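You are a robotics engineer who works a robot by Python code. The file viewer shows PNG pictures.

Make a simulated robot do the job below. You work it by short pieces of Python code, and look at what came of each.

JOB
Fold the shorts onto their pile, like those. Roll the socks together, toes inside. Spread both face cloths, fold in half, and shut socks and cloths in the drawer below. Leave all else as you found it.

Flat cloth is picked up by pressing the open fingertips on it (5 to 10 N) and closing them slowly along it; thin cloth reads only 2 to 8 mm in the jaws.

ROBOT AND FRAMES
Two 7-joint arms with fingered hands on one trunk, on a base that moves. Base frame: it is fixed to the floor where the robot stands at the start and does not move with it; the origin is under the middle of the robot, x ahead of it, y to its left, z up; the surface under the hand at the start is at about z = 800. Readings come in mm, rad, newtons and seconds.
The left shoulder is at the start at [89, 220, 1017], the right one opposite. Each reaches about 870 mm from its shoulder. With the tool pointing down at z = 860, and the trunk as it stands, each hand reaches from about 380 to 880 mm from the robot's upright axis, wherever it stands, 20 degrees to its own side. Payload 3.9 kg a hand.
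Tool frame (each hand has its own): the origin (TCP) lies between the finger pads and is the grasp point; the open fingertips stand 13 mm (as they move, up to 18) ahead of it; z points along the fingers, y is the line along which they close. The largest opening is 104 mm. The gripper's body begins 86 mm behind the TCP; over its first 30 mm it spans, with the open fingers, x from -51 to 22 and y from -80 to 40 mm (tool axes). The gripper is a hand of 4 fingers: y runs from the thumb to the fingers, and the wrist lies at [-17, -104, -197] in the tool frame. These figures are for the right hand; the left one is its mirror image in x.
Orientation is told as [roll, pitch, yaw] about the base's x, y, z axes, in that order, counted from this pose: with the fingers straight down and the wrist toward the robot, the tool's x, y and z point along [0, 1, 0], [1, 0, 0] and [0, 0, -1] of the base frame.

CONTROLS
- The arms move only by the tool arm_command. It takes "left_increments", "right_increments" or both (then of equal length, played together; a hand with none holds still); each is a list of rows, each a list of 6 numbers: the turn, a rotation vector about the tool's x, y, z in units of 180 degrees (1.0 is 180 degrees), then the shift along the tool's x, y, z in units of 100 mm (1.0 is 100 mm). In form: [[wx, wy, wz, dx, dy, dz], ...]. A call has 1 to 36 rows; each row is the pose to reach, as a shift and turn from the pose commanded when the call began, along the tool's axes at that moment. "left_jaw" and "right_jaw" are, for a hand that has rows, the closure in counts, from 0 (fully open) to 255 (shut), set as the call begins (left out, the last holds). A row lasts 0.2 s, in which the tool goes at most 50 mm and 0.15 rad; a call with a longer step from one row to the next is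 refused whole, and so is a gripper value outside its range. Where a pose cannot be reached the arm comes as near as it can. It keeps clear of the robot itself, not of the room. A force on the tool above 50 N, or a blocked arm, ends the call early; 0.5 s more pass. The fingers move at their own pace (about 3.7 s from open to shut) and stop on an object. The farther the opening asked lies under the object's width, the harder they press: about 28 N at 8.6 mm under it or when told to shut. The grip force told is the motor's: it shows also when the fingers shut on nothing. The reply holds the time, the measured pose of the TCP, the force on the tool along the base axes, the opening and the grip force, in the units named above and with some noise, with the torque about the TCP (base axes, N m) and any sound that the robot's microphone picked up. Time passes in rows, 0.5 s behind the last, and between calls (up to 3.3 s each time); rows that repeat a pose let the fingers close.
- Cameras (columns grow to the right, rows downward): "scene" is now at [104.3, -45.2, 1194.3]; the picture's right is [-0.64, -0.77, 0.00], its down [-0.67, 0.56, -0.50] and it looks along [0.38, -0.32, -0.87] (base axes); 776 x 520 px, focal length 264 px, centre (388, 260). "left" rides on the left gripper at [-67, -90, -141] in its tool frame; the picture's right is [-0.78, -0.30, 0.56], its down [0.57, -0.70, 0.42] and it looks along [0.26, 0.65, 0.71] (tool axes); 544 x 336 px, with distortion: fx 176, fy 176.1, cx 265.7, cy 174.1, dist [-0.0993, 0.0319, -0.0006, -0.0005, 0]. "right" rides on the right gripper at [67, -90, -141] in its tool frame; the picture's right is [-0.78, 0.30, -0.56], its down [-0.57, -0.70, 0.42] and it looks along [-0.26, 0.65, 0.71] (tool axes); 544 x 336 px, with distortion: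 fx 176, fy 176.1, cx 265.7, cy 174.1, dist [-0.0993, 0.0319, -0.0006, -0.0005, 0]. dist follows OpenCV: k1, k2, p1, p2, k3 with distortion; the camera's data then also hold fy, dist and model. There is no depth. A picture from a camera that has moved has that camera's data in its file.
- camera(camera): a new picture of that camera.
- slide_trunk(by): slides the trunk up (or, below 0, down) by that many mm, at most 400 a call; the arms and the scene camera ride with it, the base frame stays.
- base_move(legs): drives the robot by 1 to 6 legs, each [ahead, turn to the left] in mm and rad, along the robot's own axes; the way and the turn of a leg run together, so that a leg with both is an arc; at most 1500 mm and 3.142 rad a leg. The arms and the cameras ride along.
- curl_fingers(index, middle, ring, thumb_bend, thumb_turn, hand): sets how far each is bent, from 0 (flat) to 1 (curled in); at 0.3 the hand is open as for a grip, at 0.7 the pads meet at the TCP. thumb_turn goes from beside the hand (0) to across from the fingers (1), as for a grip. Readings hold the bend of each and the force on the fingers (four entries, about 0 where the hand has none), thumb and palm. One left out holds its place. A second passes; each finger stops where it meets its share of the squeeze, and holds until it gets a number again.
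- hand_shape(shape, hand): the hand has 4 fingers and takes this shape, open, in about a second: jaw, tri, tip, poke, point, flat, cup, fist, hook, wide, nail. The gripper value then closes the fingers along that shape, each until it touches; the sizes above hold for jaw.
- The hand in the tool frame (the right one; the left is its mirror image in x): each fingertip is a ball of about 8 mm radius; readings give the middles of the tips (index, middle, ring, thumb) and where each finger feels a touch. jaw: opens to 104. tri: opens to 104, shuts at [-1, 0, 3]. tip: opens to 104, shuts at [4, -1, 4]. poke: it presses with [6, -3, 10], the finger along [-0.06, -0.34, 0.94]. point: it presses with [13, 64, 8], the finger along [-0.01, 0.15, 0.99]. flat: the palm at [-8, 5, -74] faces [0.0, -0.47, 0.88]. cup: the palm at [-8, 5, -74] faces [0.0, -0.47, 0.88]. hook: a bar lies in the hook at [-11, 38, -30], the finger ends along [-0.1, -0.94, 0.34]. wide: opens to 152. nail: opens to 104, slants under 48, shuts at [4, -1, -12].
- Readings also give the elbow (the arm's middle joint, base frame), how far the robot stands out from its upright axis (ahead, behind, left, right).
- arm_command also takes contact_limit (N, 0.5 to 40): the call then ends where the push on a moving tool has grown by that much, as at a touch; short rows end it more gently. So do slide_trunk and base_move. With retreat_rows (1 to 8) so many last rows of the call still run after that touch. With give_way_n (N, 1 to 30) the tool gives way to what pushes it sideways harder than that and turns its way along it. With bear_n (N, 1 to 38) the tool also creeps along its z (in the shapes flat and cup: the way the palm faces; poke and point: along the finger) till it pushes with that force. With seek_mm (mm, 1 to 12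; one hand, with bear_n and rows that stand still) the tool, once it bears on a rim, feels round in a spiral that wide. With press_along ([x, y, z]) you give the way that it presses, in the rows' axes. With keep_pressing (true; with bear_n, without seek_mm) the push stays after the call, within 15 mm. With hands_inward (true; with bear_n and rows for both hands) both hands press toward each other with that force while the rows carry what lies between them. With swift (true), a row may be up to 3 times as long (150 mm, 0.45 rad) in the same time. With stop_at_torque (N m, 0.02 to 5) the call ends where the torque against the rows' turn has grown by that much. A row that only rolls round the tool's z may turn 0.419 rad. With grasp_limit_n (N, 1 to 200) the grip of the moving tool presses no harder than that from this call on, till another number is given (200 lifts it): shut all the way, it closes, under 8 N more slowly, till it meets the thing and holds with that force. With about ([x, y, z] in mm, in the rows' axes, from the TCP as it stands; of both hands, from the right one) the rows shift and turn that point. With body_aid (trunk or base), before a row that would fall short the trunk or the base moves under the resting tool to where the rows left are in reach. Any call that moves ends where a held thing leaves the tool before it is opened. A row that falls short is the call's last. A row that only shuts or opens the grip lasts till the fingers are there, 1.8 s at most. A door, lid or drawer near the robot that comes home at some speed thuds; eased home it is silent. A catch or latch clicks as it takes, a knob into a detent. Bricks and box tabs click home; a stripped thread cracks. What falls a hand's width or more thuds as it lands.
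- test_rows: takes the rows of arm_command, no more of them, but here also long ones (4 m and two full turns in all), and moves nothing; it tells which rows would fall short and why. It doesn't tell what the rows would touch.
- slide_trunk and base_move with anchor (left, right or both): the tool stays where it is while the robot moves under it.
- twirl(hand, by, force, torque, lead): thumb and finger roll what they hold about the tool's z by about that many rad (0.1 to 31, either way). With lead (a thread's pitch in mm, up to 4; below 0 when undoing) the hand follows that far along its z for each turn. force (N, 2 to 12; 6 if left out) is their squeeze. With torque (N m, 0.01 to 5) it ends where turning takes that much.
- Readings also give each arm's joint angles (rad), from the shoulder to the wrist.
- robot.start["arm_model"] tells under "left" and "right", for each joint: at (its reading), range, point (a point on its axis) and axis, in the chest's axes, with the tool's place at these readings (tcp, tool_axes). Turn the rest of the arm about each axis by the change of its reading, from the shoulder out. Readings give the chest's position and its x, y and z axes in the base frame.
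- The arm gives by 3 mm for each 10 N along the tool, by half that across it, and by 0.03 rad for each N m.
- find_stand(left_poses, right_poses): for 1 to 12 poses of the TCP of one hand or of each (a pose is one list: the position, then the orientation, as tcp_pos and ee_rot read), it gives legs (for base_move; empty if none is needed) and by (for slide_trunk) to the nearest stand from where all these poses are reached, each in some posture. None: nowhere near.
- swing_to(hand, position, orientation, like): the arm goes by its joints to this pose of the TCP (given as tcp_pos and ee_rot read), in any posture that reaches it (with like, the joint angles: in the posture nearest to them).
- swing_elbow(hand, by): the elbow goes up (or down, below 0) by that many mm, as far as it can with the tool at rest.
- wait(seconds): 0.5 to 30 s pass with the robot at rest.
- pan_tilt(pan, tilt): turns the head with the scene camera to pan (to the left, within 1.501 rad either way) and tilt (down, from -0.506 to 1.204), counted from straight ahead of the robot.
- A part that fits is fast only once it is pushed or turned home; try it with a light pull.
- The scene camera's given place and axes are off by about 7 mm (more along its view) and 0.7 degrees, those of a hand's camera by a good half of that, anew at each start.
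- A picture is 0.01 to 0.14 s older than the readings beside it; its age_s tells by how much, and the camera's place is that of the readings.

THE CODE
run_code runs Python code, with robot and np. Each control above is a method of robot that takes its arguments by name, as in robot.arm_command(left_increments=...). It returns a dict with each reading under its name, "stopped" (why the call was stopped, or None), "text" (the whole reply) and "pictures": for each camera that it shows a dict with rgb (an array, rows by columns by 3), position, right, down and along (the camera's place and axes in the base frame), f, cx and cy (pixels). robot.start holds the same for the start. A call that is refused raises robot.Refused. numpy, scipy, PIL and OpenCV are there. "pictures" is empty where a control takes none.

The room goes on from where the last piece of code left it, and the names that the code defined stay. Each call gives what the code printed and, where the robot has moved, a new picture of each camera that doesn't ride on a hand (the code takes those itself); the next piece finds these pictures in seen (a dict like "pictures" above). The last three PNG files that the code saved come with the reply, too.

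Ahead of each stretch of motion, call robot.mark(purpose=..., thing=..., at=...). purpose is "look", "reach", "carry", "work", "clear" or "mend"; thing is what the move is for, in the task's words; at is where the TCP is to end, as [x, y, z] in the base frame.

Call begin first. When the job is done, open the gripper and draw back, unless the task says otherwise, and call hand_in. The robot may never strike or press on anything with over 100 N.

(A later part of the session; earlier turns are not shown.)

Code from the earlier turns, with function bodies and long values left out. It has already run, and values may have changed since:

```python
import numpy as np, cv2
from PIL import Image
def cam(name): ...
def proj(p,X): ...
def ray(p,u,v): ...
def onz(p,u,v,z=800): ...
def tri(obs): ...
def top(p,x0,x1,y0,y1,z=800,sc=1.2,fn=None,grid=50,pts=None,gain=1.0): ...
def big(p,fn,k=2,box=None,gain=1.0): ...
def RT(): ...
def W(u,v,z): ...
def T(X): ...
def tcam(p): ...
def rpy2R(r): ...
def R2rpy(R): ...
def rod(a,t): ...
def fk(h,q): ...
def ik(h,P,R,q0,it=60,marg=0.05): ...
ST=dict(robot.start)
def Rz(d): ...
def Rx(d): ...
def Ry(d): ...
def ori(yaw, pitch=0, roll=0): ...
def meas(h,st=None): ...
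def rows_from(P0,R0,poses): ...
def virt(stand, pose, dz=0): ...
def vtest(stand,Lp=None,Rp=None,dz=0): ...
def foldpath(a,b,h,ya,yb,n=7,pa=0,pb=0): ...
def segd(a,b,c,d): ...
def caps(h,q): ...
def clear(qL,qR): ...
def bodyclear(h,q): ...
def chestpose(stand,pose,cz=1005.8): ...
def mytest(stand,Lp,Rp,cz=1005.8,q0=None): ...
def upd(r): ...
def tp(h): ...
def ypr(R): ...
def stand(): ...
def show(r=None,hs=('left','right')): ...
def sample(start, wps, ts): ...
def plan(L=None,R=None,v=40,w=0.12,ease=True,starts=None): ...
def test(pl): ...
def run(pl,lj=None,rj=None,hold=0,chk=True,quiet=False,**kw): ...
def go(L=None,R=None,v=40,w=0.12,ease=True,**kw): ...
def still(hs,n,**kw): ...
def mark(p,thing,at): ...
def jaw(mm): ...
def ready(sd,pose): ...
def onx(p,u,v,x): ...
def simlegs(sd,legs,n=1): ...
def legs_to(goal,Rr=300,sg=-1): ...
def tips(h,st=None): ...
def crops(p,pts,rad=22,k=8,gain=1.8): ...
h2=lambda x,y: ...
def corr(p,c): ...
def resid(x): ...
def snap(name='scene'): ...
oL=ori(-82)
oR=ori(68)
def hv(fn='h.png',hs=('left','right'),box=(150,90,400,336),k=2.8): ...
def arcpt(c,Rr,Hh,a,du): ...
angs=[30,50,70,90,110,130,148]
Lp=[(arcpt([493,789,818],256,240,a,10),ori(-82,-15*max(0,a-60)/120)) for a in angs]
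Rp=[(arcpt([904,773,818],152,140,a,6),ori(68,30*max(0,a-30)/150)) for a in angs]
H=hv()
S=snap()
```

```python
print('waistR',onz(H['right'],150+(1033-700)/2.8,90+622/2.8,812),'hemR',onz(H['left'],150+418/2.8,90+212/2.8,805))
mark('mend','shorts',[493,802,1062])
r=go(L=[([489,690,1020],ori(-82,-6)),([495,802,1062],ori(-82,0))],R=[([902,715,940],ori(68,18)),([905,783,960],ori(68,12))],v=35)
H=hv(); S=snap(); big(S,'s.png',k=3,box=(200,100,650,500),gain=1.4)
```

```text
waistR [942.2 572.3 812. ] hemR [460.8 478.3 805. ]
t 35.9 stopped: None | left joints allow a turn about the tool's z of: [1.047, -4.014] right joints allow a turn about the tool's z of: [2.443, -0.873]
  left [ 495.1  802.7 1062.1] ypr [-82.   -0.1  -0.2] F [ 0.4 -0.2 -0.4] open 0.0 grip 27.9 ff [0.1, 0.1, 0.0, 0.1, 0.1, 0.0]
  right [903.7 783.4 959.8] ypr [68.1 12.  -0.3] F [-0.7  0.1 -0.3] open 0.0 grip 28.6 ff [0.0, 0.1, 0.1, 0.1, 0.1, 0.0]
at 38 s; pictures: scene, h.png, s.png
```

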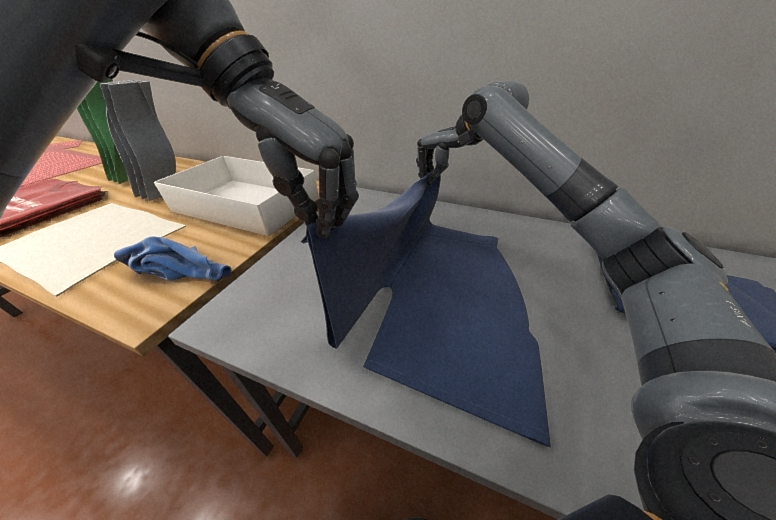

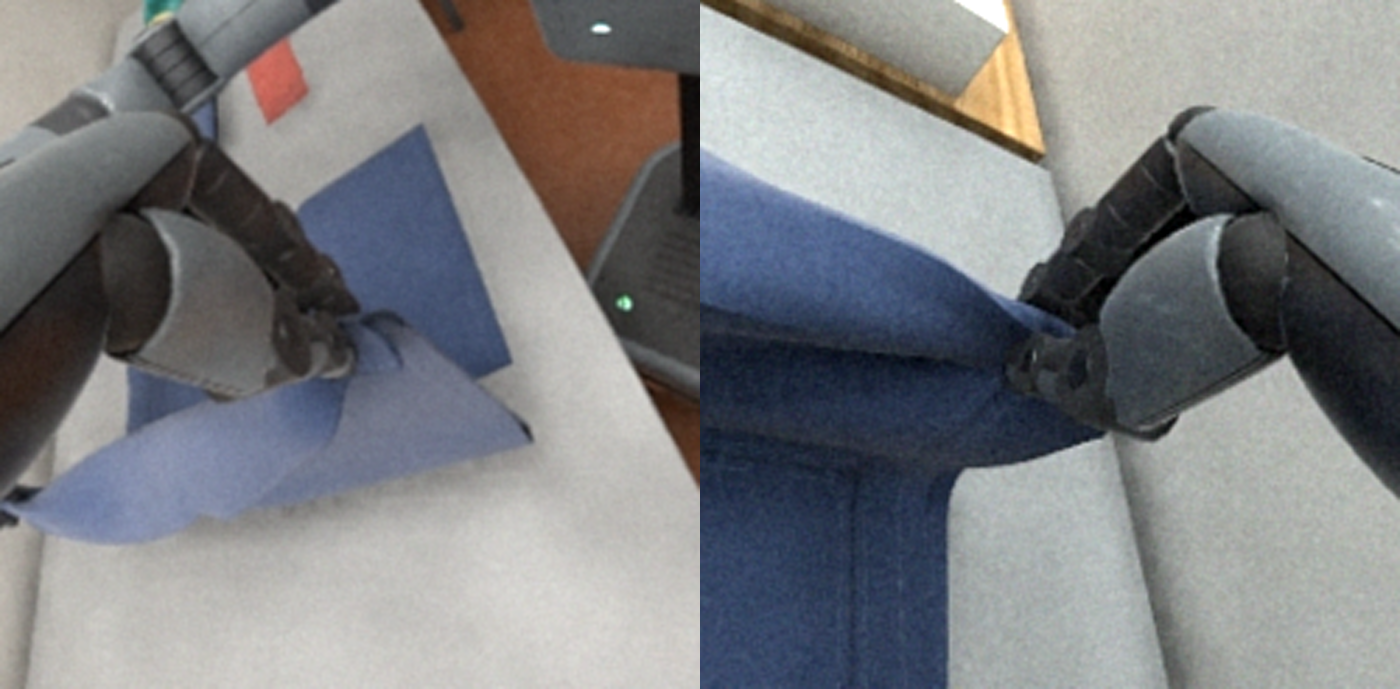

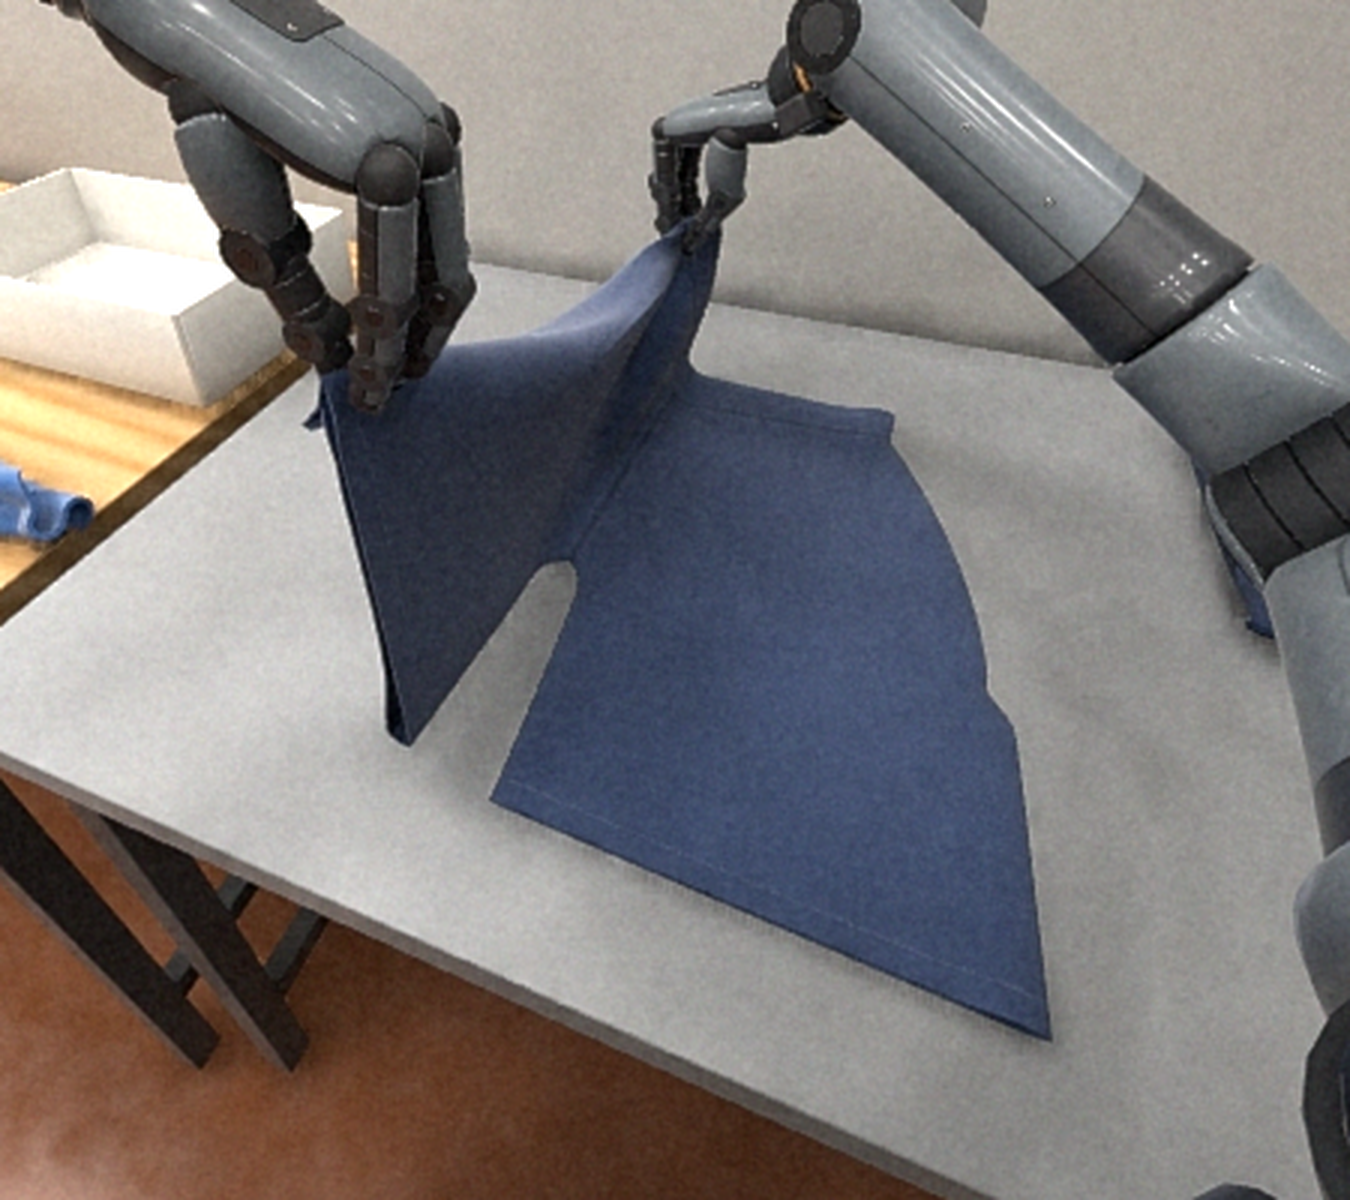

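```python
print(tri([(S,200+402/3,100+742/3),(H['left'],150+530/2.8,90+440/2.8)]), onz(S,200+492/3,100+799/3,804),onz(S,200+1052/3,100+1038/3,805))
mark('work','shorts',[484,540,832])
r=go(L=[([492,765,1018],ori(-82,-2)),([488,680,935],ori(-82,-7)),([485,575,852],ori(-82,-13))],R=[([903,762,932],ori(68,15)),([901,712,885],ori(68,22)),([899,648,845],ori(68,28))],v=25)
H=hv(); S=snap(); top(S,400,1050,300,1150,z=806,sc=1.4,fn='t1.png',gain=1.4);
```

```text
(array([485.9, 817.5, 817.2]), [1.8601998613916042, 1.8601998613917137]) [481.1 758.  804. ] [467.5 477.6 805. ]
t 41.4 stopped: None | left joints allow a turn about the tool's z of: [1.396, -0.873] right joints allow a turn about the tool's z of: [0.175, -2.618]
  left [484.9 574.3 851.6] ypr [-82. -13.   0.] F [-0.   0.7  0.4] open 0.0 grip 27.6 ff [0.1, 0.0, 0.2, 0.1, 0.0, 0.0]
  right [899.2 648.5 844.9] ypr [67.8 28.   0.2] F [-0.6  0.4  0.6] open 0.0 grip 28.1 ff [0.1, 0.0, 0.0, 0.0, 0.1, 0.1]
at 42 s; pictures: scene, h.png, t1.png
```

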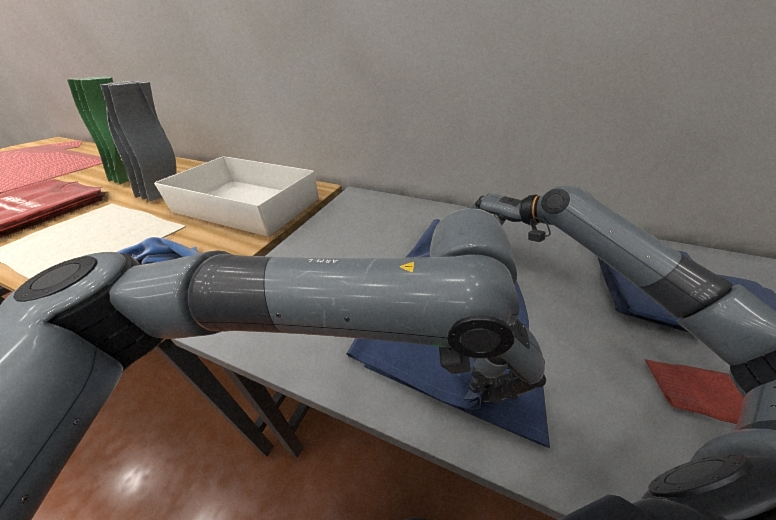

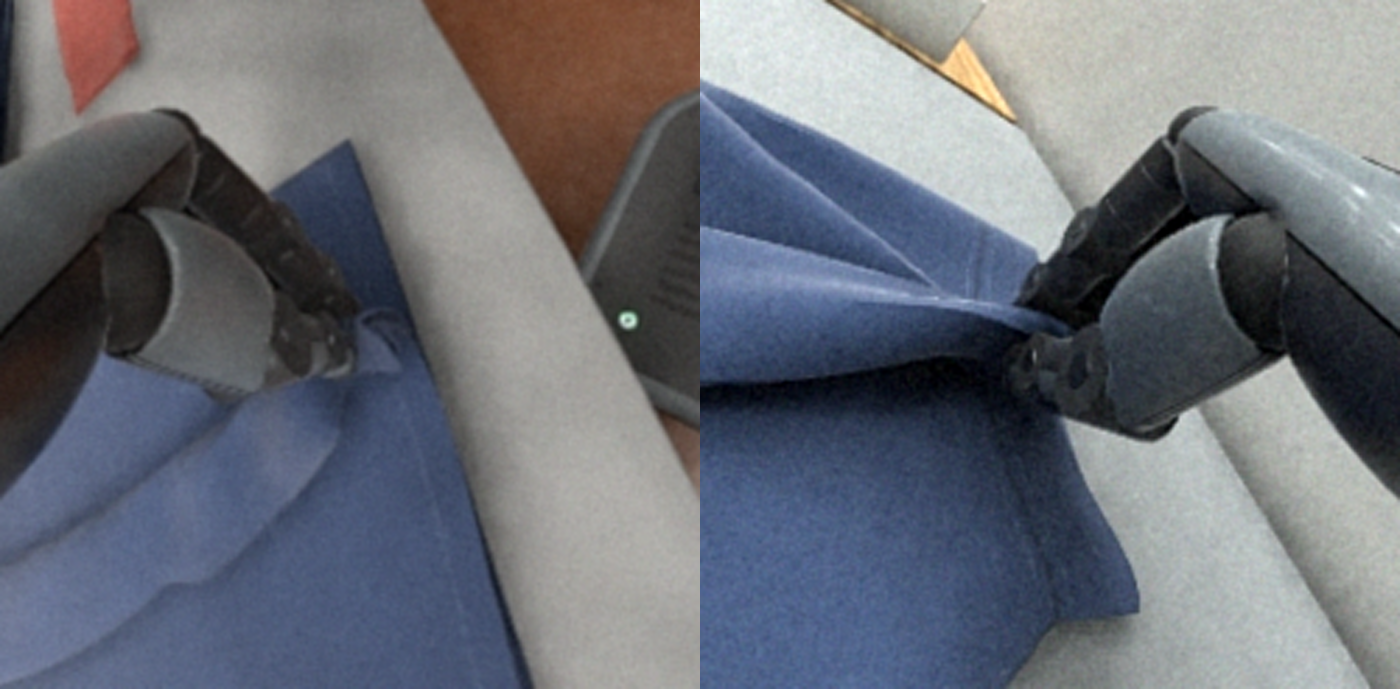

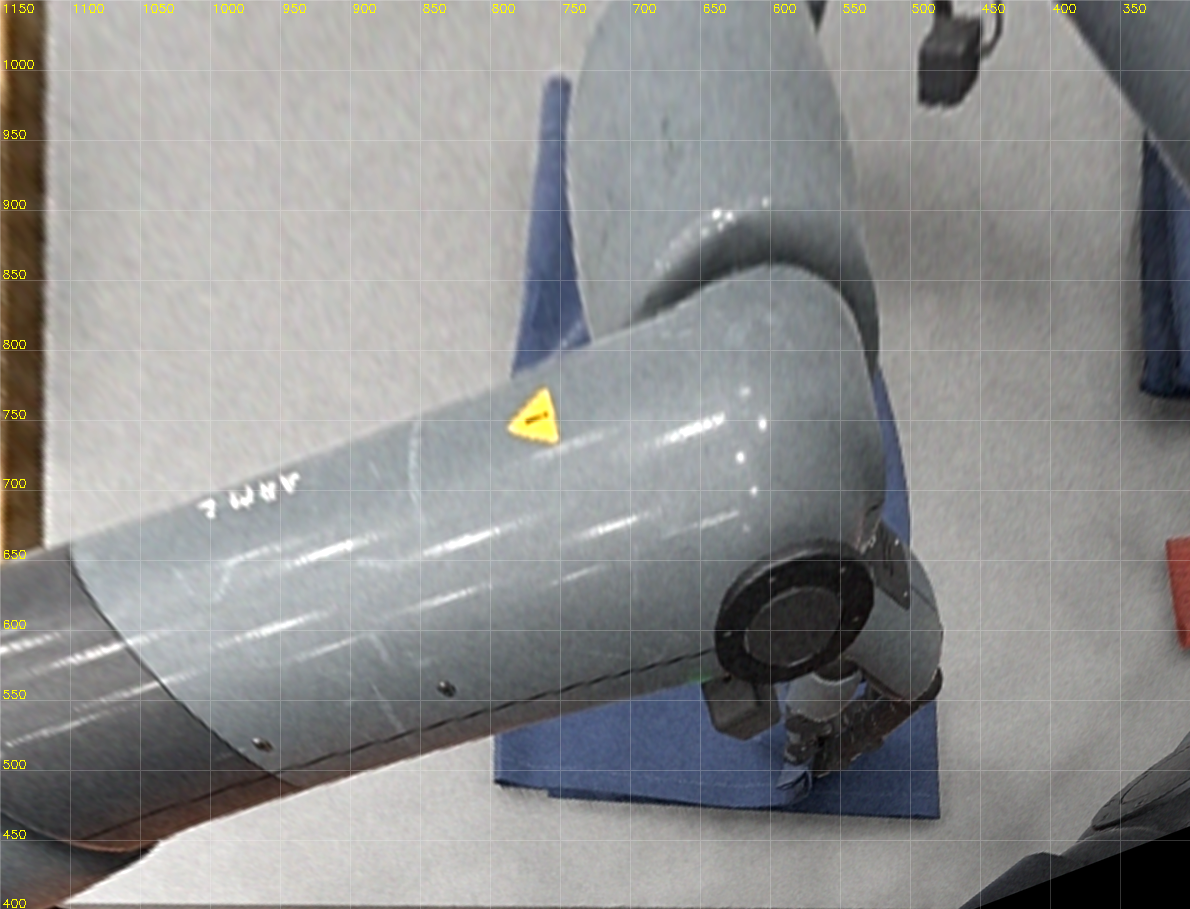

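```python
r=go(L=[([483,531,827],ori(-82,-15))],R=[([899,623,828],ori(68,30))],v=15)
Lh=snap('left');Rh=snap('right');big(Lh,'l.png',gain=1.4);big(Rh,'r.png',gain=1.7)
S=snap(); top(S,400,1050,300,1150,z=806,sc=1.4,fn='t1.png',gain=1.4);
```

```text
t 43.0 stopped: None | left joints allow a turn about the tool's z of: [0.873, -0.524] right joints allow a turn about the tool's z of: [0.175, -2.618]
  left [482.7 530.8 827.5] ypr [-82.1 -14.6   0. ] F [0.  0.8 0.2] open 0.0 grip 27.9 ff [0.0, 0.0, 0.0, 0.0, 0.0, 0.1]
  right [899.1 622.4 827.6] ypr [68.  29.7  0.1] F [-0.3  0.8  1.1] open 0.0 grip 28.0 ff [0.0, 0.0, 0.0, 0.1, 0.1, 0.0]
at 43 s; pictures: scene, l.png, r.png, t1.png
```

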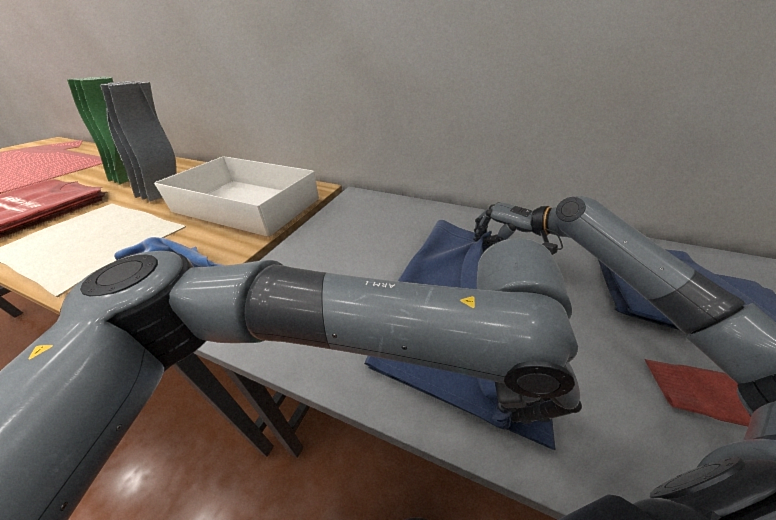

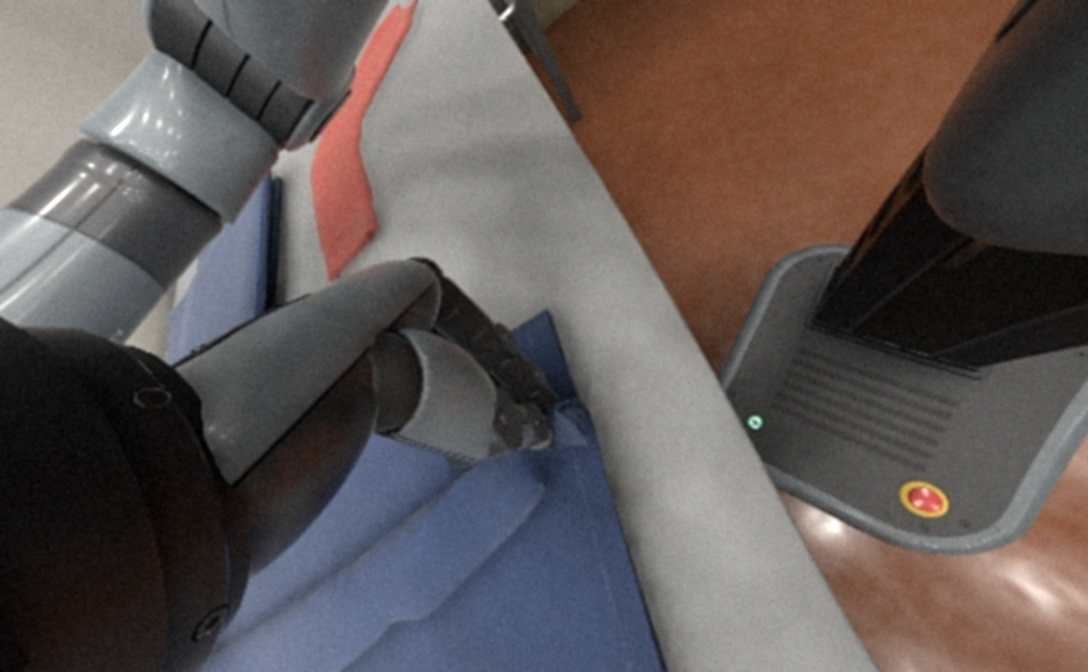

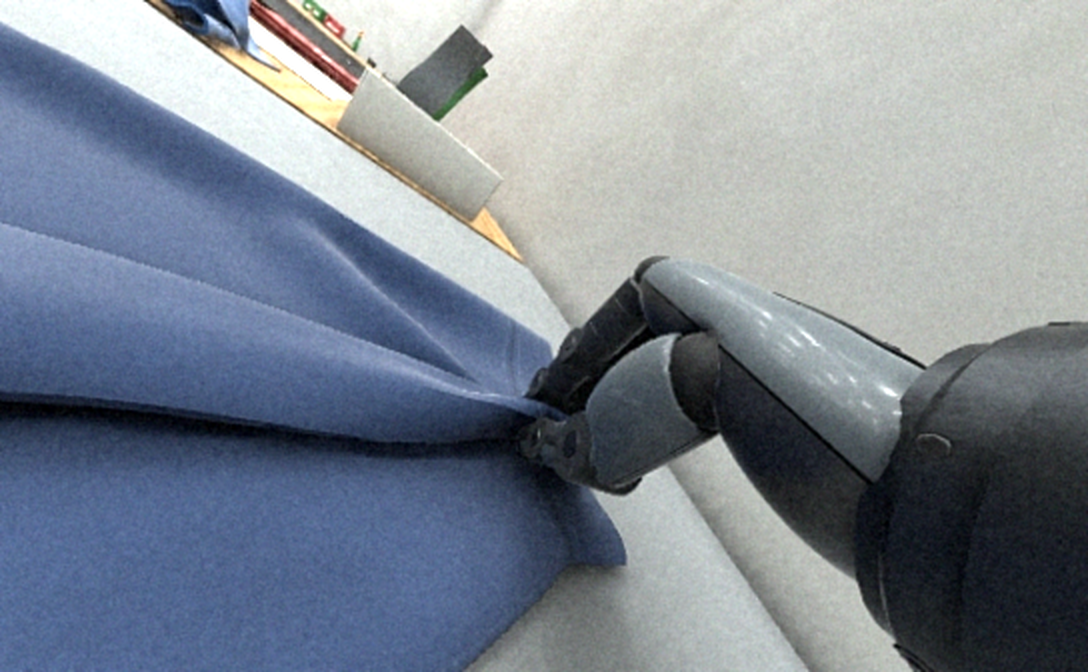

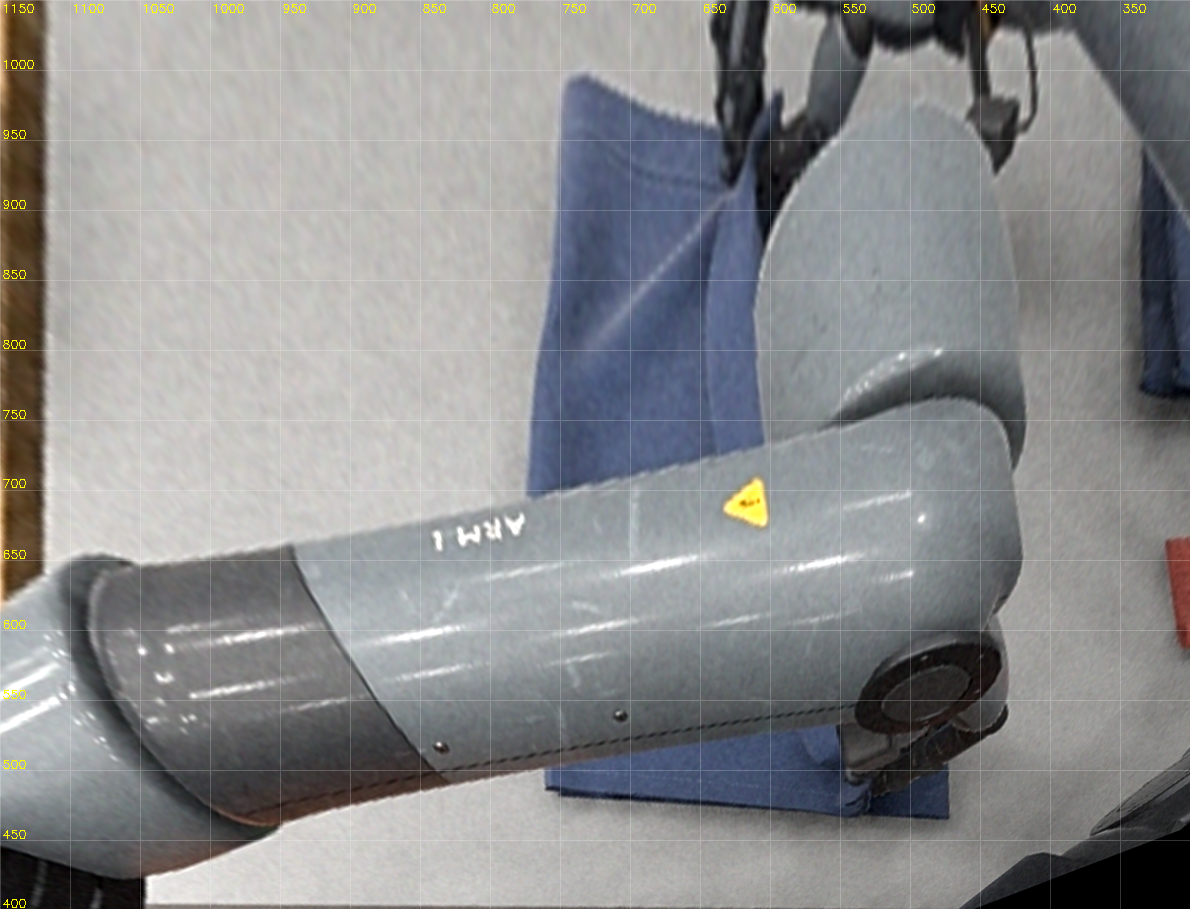

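```python
mark('clear','shorts',[483,525,830])
r=go(L=[([483,528,828],ori(-82,-5))],R=[([899,620,831],ori(68,10))],w=0.07,hold=3,lj=jaw(40),rj=jaw(40))
Lh=snap('left');Rh=snap('right');big(Lh,'l.png',gain=1.4);big(Rh,'r.png',gain=1.7)
S=snap(); top(S,400,1050,300,1150,z=806,sc=1.4,fn='t1.png',gain=1.4);
```

```text
t 45.1 stopped: None | left joints allow a turn about the tool's z of: [1.222, -0.698] right joints allow a turn about the tool's z of: [3.142, -1.571]
  left [483.7 528.5 828. ] ypr [-82.1  -5.3  -0.2] F [-0.2 -0.2  0. ] open 40.3 grip 0.1 ff [0.0, 0.0, 0.1, 0.0, 0.0, 0.1]
  right [900.1 620.2 831.9] ypr [68.  10.3 -0.2] F [0.  0.  0.2] open 40.3 grip 0.1 ff [0.1, 0.0, 0.0, 0.0, 0.0, 0.0]
at 45 s; pictures: scene, l.png, r.png, t1.png
```

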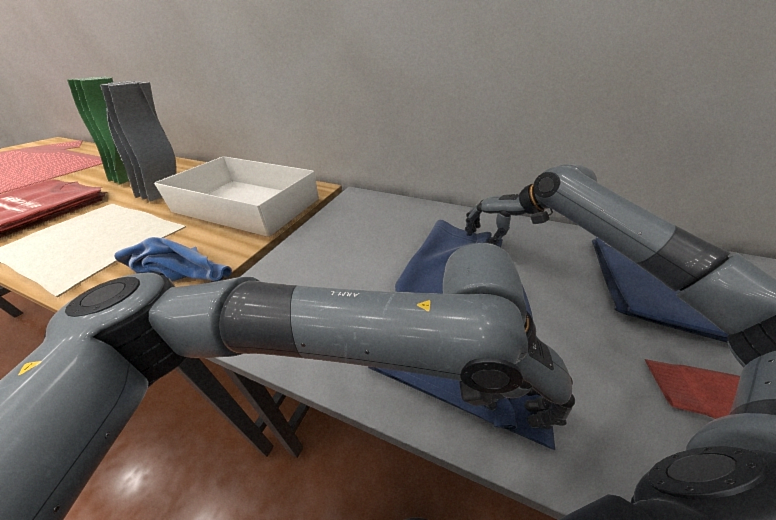

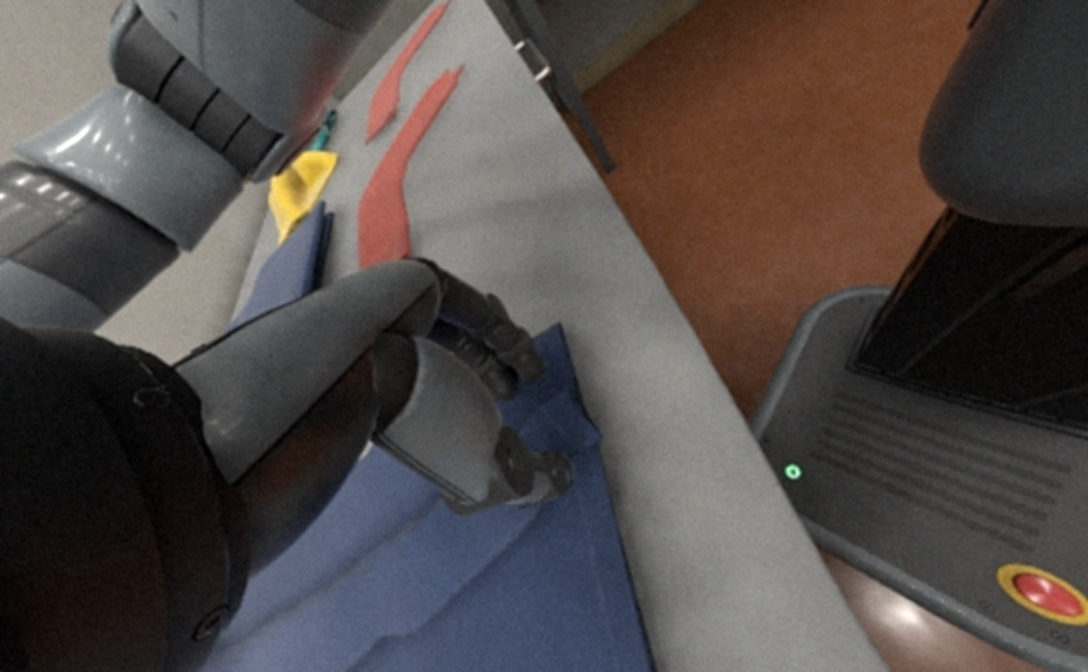

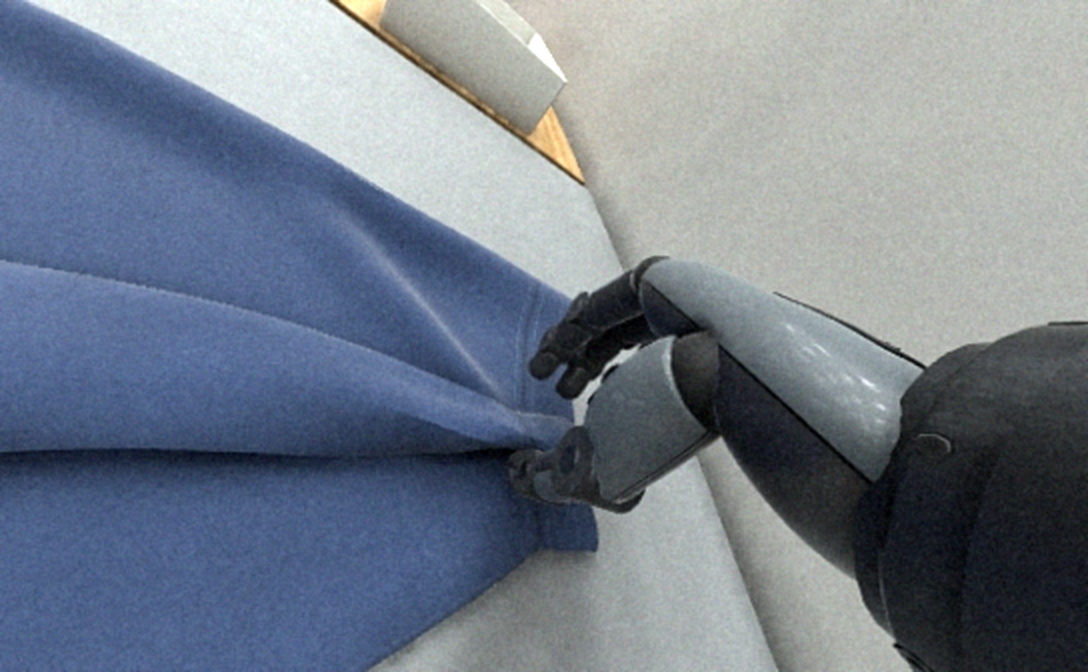

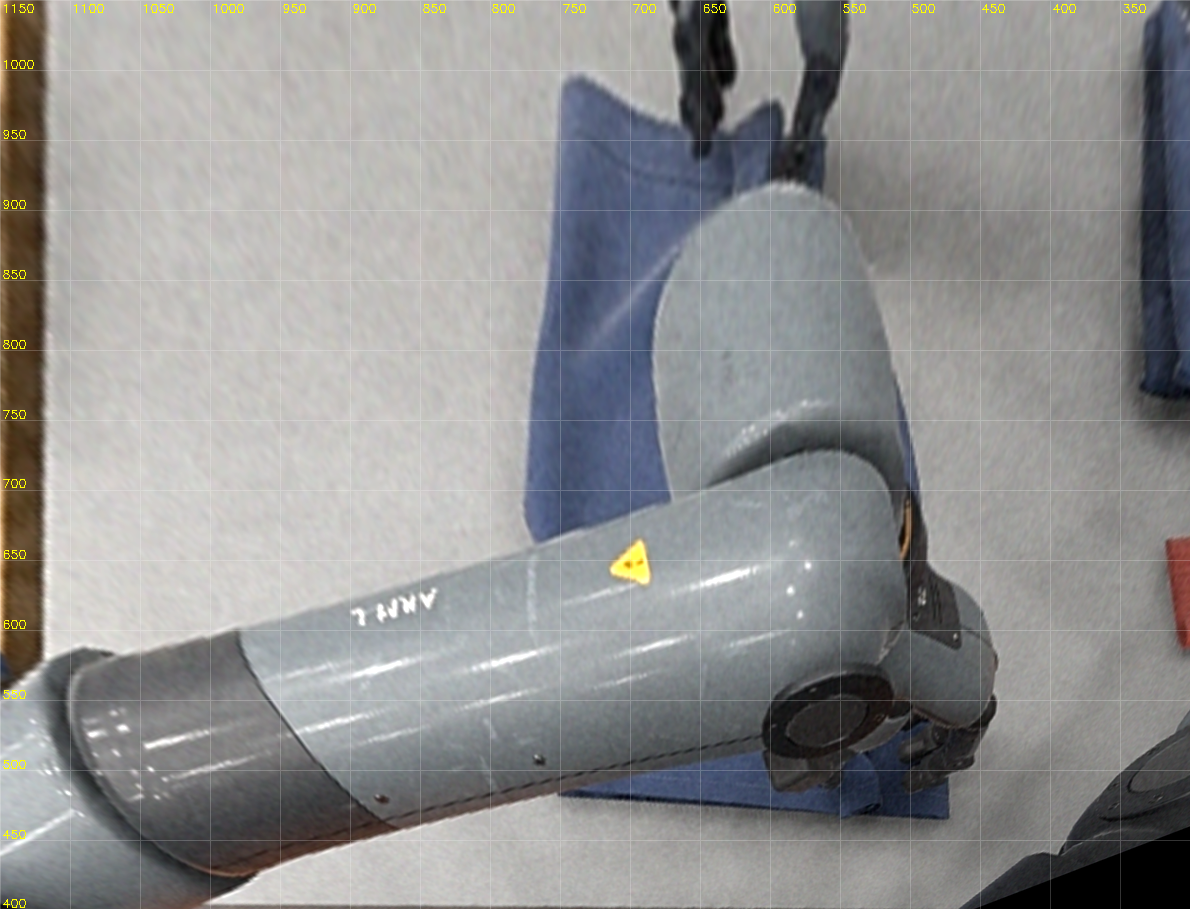

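```python
mark('clear','shorts',[600,900,900])
r=go(L=[([486,535,870],ori(-82,0)),([520,700,900],ori(-70)),([600,900,900],ori(-40))])
S=snap(); top(S,420,1020,400,850,z=810,sc=2,fn='t1.png',gain=1.6,pts=tips('right'));
Rh=snap('right');top(Rh,420,1020,400,850,z=812,sc=2,fn='t2.png',gain=1.6,pts=tips('right'));
```

```text
t 48.2 stopped: None | left joints allow a turn about the tool's z of: [1.745, -3.316]
  left [597.6 900.6 901. ] ypr [-40.    0.3   0. ] F [-0.2 -0.1 -0.3] open 40.3 grip 0.0 ff [0.0, 0.0, 0.1, 0.0, 0.1, 0.0]
at 48 s; pictures: scene, t1.png, t2.png
```

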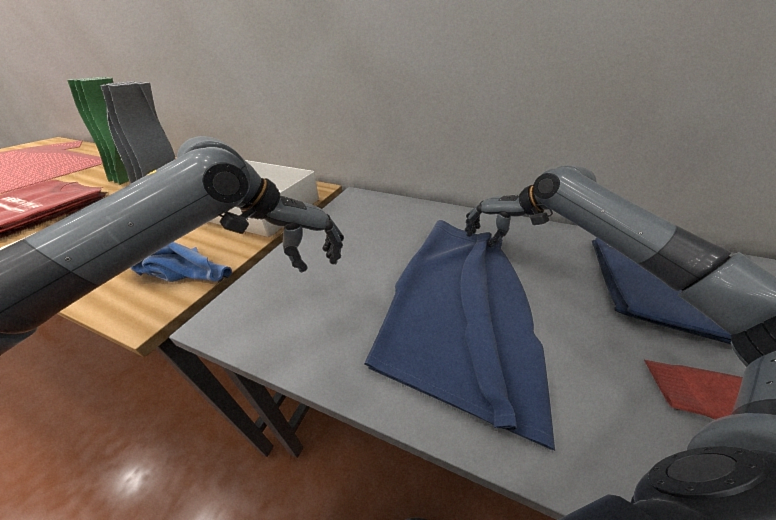

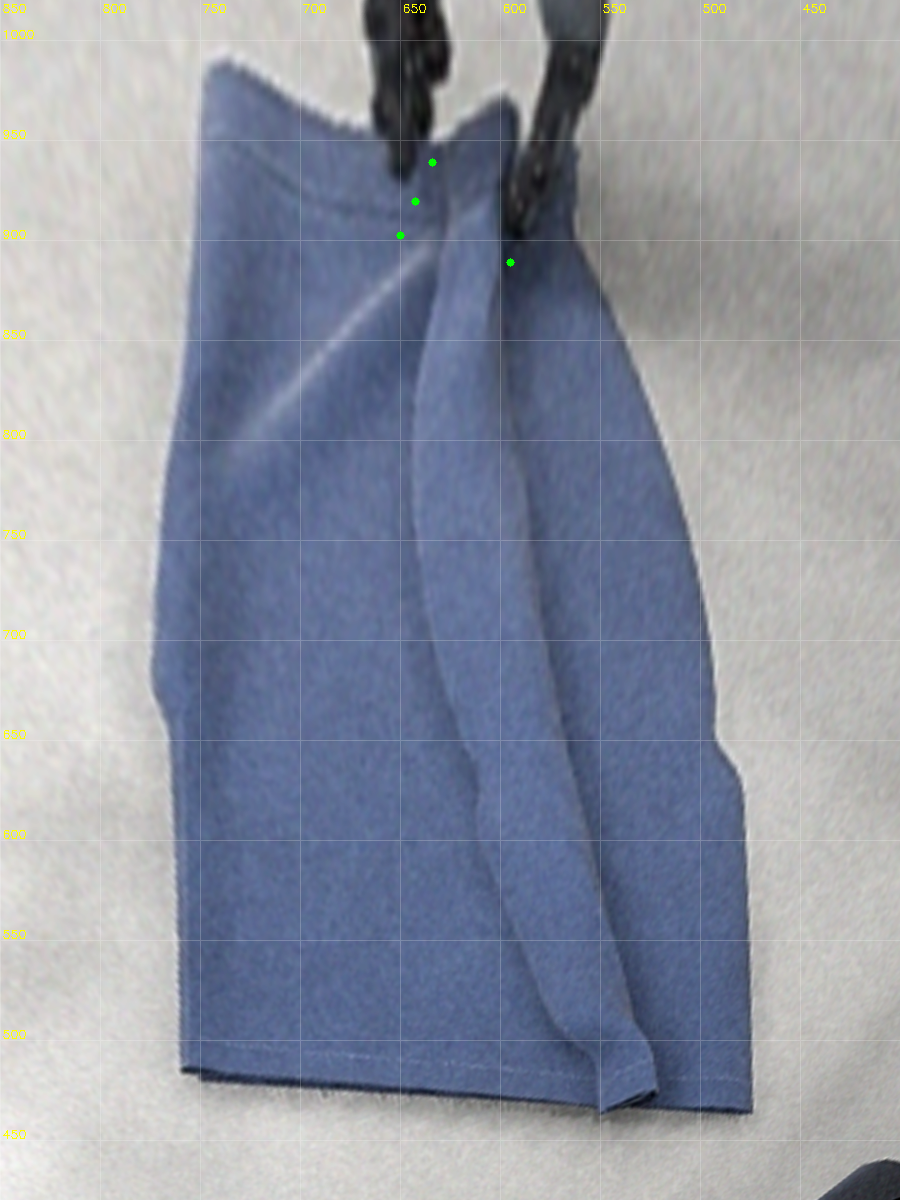

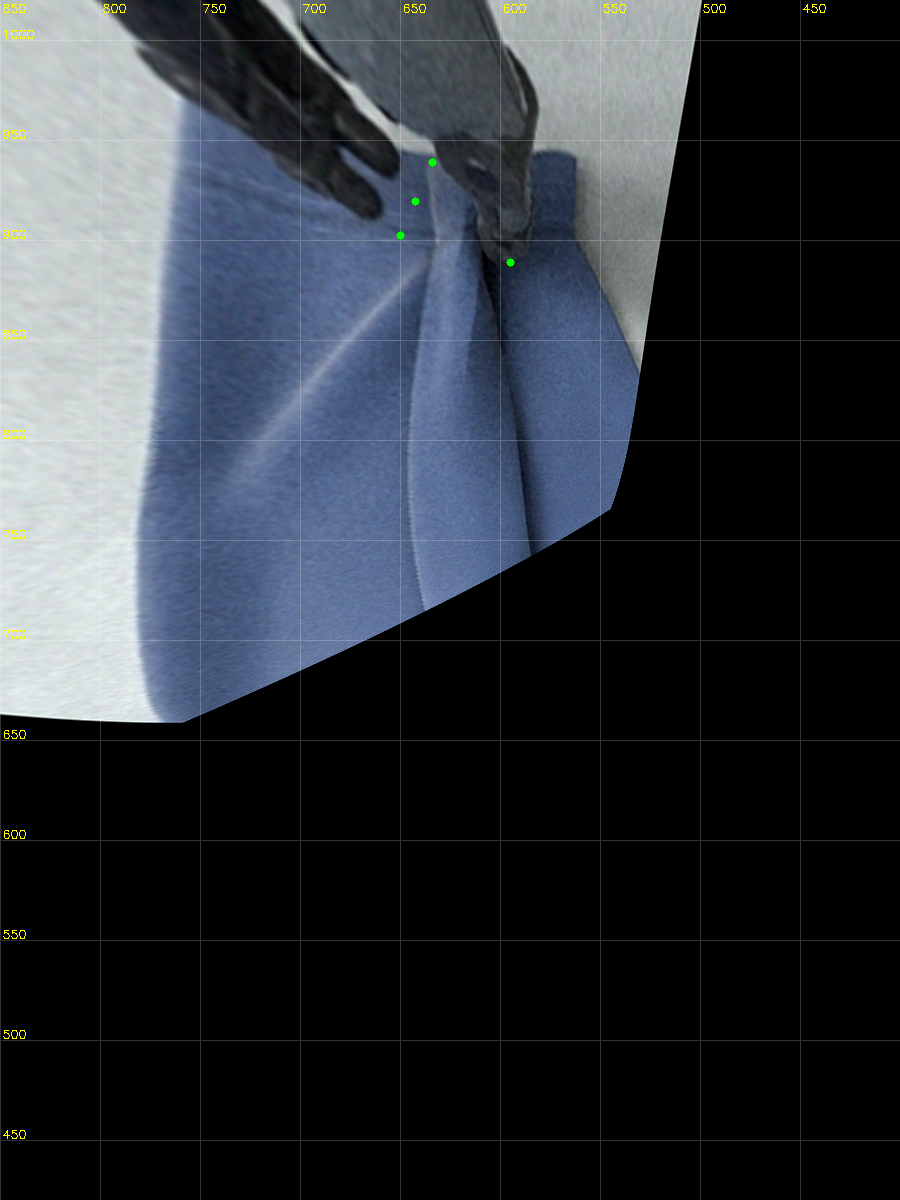

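```python
def attip(X,R,off): return (np.asarray(X,float)-R@np.asarray(off,float),R)
idx=[11.3,48,3.5]
path=[(897,642,820),(850,614,817),(800,596,817),(700,575,817),(600,552,817),(500,528,817),(450,515,819)]
for y0,y1 in [(68,68),(68,90),(68,110)]:
  for pt in (-12,0):
    wp=[attip(X,ori(y0+(y1-y0)*i/6,pt),idx) for i,X in enumerate(path)]
    print(y0,y1,pt,test({'right':wp})[:200])
print(ST['right_joint angles'],T(ST['right_elbow']))
```

```text
68 68 -12 right hand would fall short: row 5, 6, 7 (row 5: joint 2, 4 at its end (1 is at the shoulder); short by 64.0 mm and 0.0 rad; the last pose is in reach with the trunk moved by -200.0 mm; with body_aid 
68 68 0 right hand would fall short: row 5, 6, 7 (row 5: joint 4 at its end (1 is at the shoulder); short by 77.0 mm and 0.0 rad; the last pose is in reach with the trunk moved by 150.0 mm; with body_aid the 
68 90 -12 right hand would fall short: row 5, 6, 7 (row 5: joint 2, 4 at its end (1 is at the shoulder); short by 32.0 mm and 0.017 rad; the last pose is in reach with the trunk moved by -150.0 mm; with body_ai
68 90 0 right hand would fall short: row 5, 6, 7 (row 5: joint 1, 4 at its end (1 is at the shoulder); short by 33.0 mm and 0.017 rad; the last pose is in reach with the trunk moved by -150.0 mm; with body_ai
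68 110 -12 right hand would fall short: row 6, 7 (row 6: joint 2, 4 at its end (1 is at the shoulder); short by 98.0 mm and 0.122 rad; the last pose is in reach with the trunk moved by -100.0 mm; with body_aid t
68 110 0 right hand would fall short: row 6, 7 (row 6: joint 1, 4 at its end (1 is at the shoulder); short by 86.0 mm and 0.122 rad; the last pose is in reach with the trunk moved by 50.0 mm; with body_aid the
[0.337, 1.395, -0.182, 1.676, 1.681, -0.935, -0.342] [583.5 272.4 972.1]
at 48 s; pictures: scene
```

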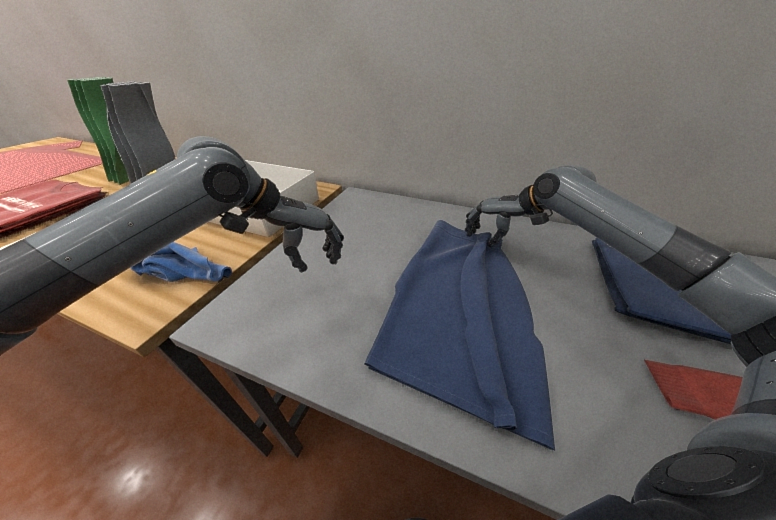

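```python
wp=[attip(X,ori(68,-10),[11,o,3.5]) for X,o in [((899,645,821),30),((850,614,817),42),((800,596,817),48),((720,578,817),48),((670,566,817),48)]]
pl=plan(R=wp,v=14);print(test(pl))
mark('mend','shorts',wp[-1][0])
r=run(pl,rj=jaw(80),contact_limit=None) if False else run(pl,rj=jaw(80))
S=snap(); top(S,420,1020,400,850,z=810,sc=2,fn='t1.png',gain=1.6,pts=tips('right'));
Rh=snap('right');big(Rh,'r.png',gain=1.7)
```

```text
every row is in reach
t 53.3 stopped: None | right joints allow a turn about the tool's z of: [0.0, -3.316]
  right [663.3 518.8 829.6] ypr [68.  -9.9  0. ] F [ 1.1 -0.1  0.4] open 80.6 grip 0.1 ff [0.0, 0.1, 0.0, 0.0, 0.0, 0.1]
at 53 s; pictures: scene, t1.png, r.png
```

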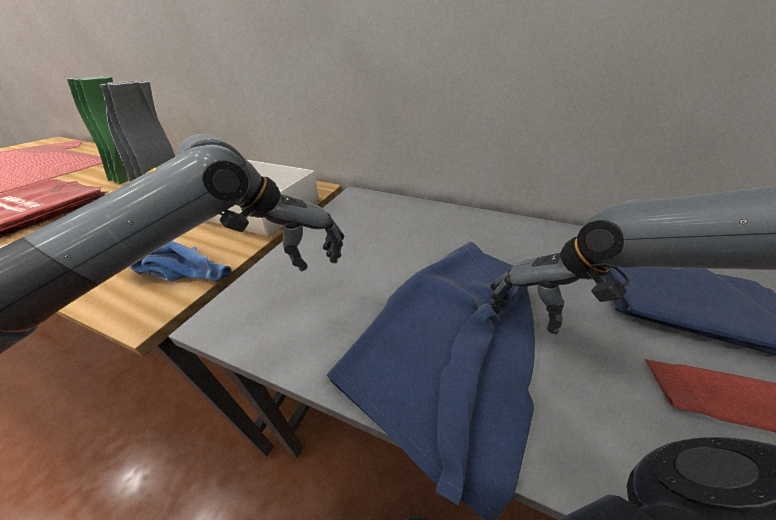

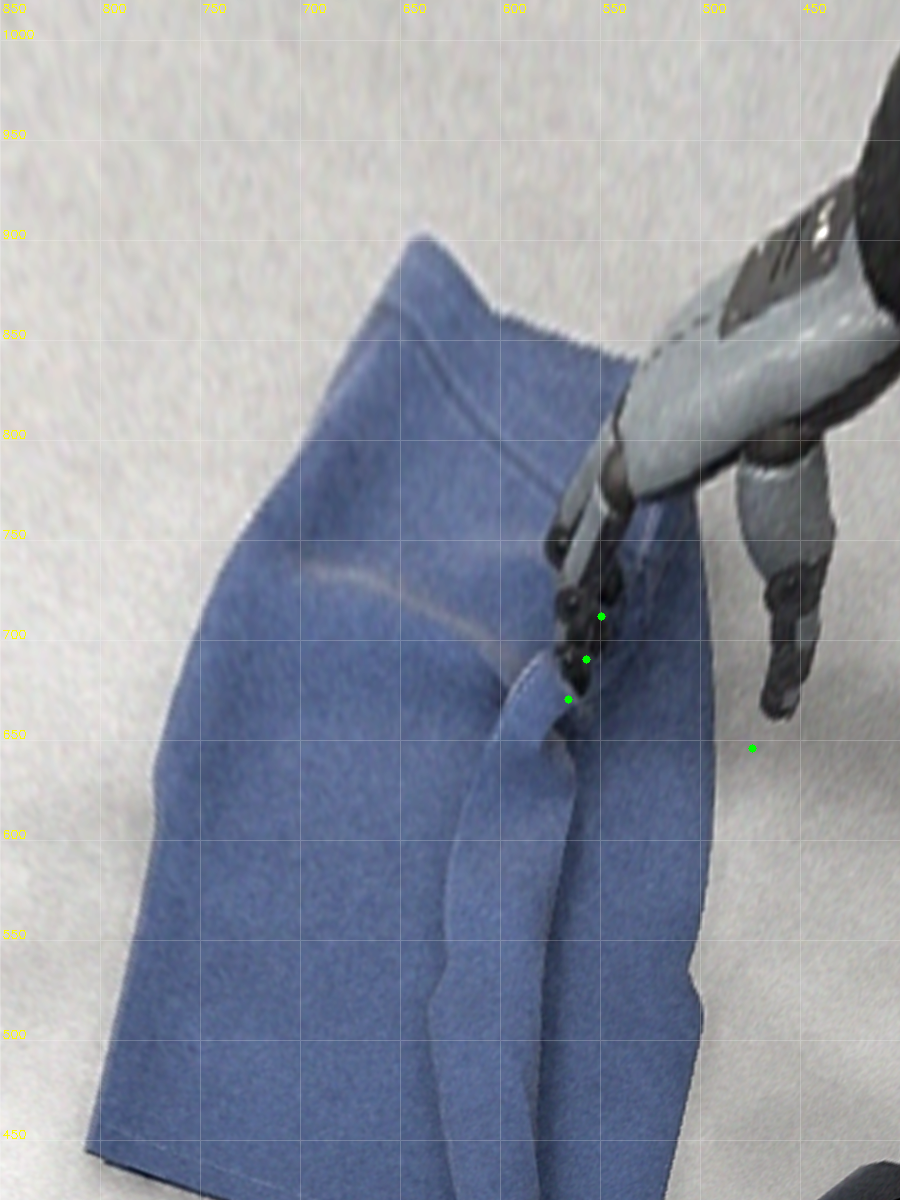

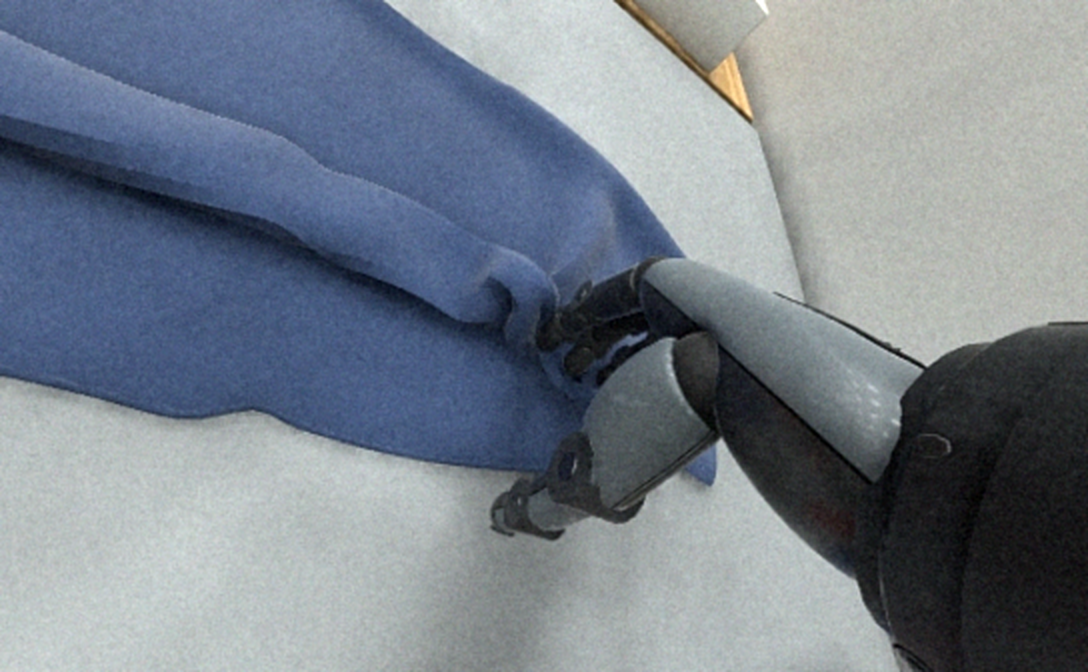

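```python
P,R=tp('right')
mark('mend','shorts',P+[140,45,-8])
r=go(R=[(P+[0,0,-7],R)],v=10,quiet=True)
r=still(('right',),2,bear_n=3)
P,R=tp('right')
r=go(R=[(P+[140,45,0],R)],v=15,bear_n=3)
S=snap(); top(S,370,1020,400,850,z=810,sc=1.8,fn='t1.png',gain=1.6,pts=tips('right'));
Rh=snap('right');big(Rh,'r.png',gain=1.7)
```

```text
t 54.6 stopped: None | right joints allow a turn about the tool's z of: [0.0, -3.316]
  right [663.4 519.1 824.1] ypr [68.  -9.6  0. ] F [ 0.8 -0.6  4. ] open 80.0 grip 0.0 ff [0.0, 0.0, 0.1, 0.0, 0.0, 0.0]
t 57.6 stopped: None | right joints allow a turn about the tool's z of: [2.967, -2.967]
  right [801.9 564.3 821.8] ypr [68.4 -9.5  0.1] F [-2.1 -0.1  4.9] open 80.3 grip 0.1 ff [0.1, 0.1, 0.0, 0.0, 0.0, 0.0]
at 58 s; pictures: scene, t1.png, r.png
```

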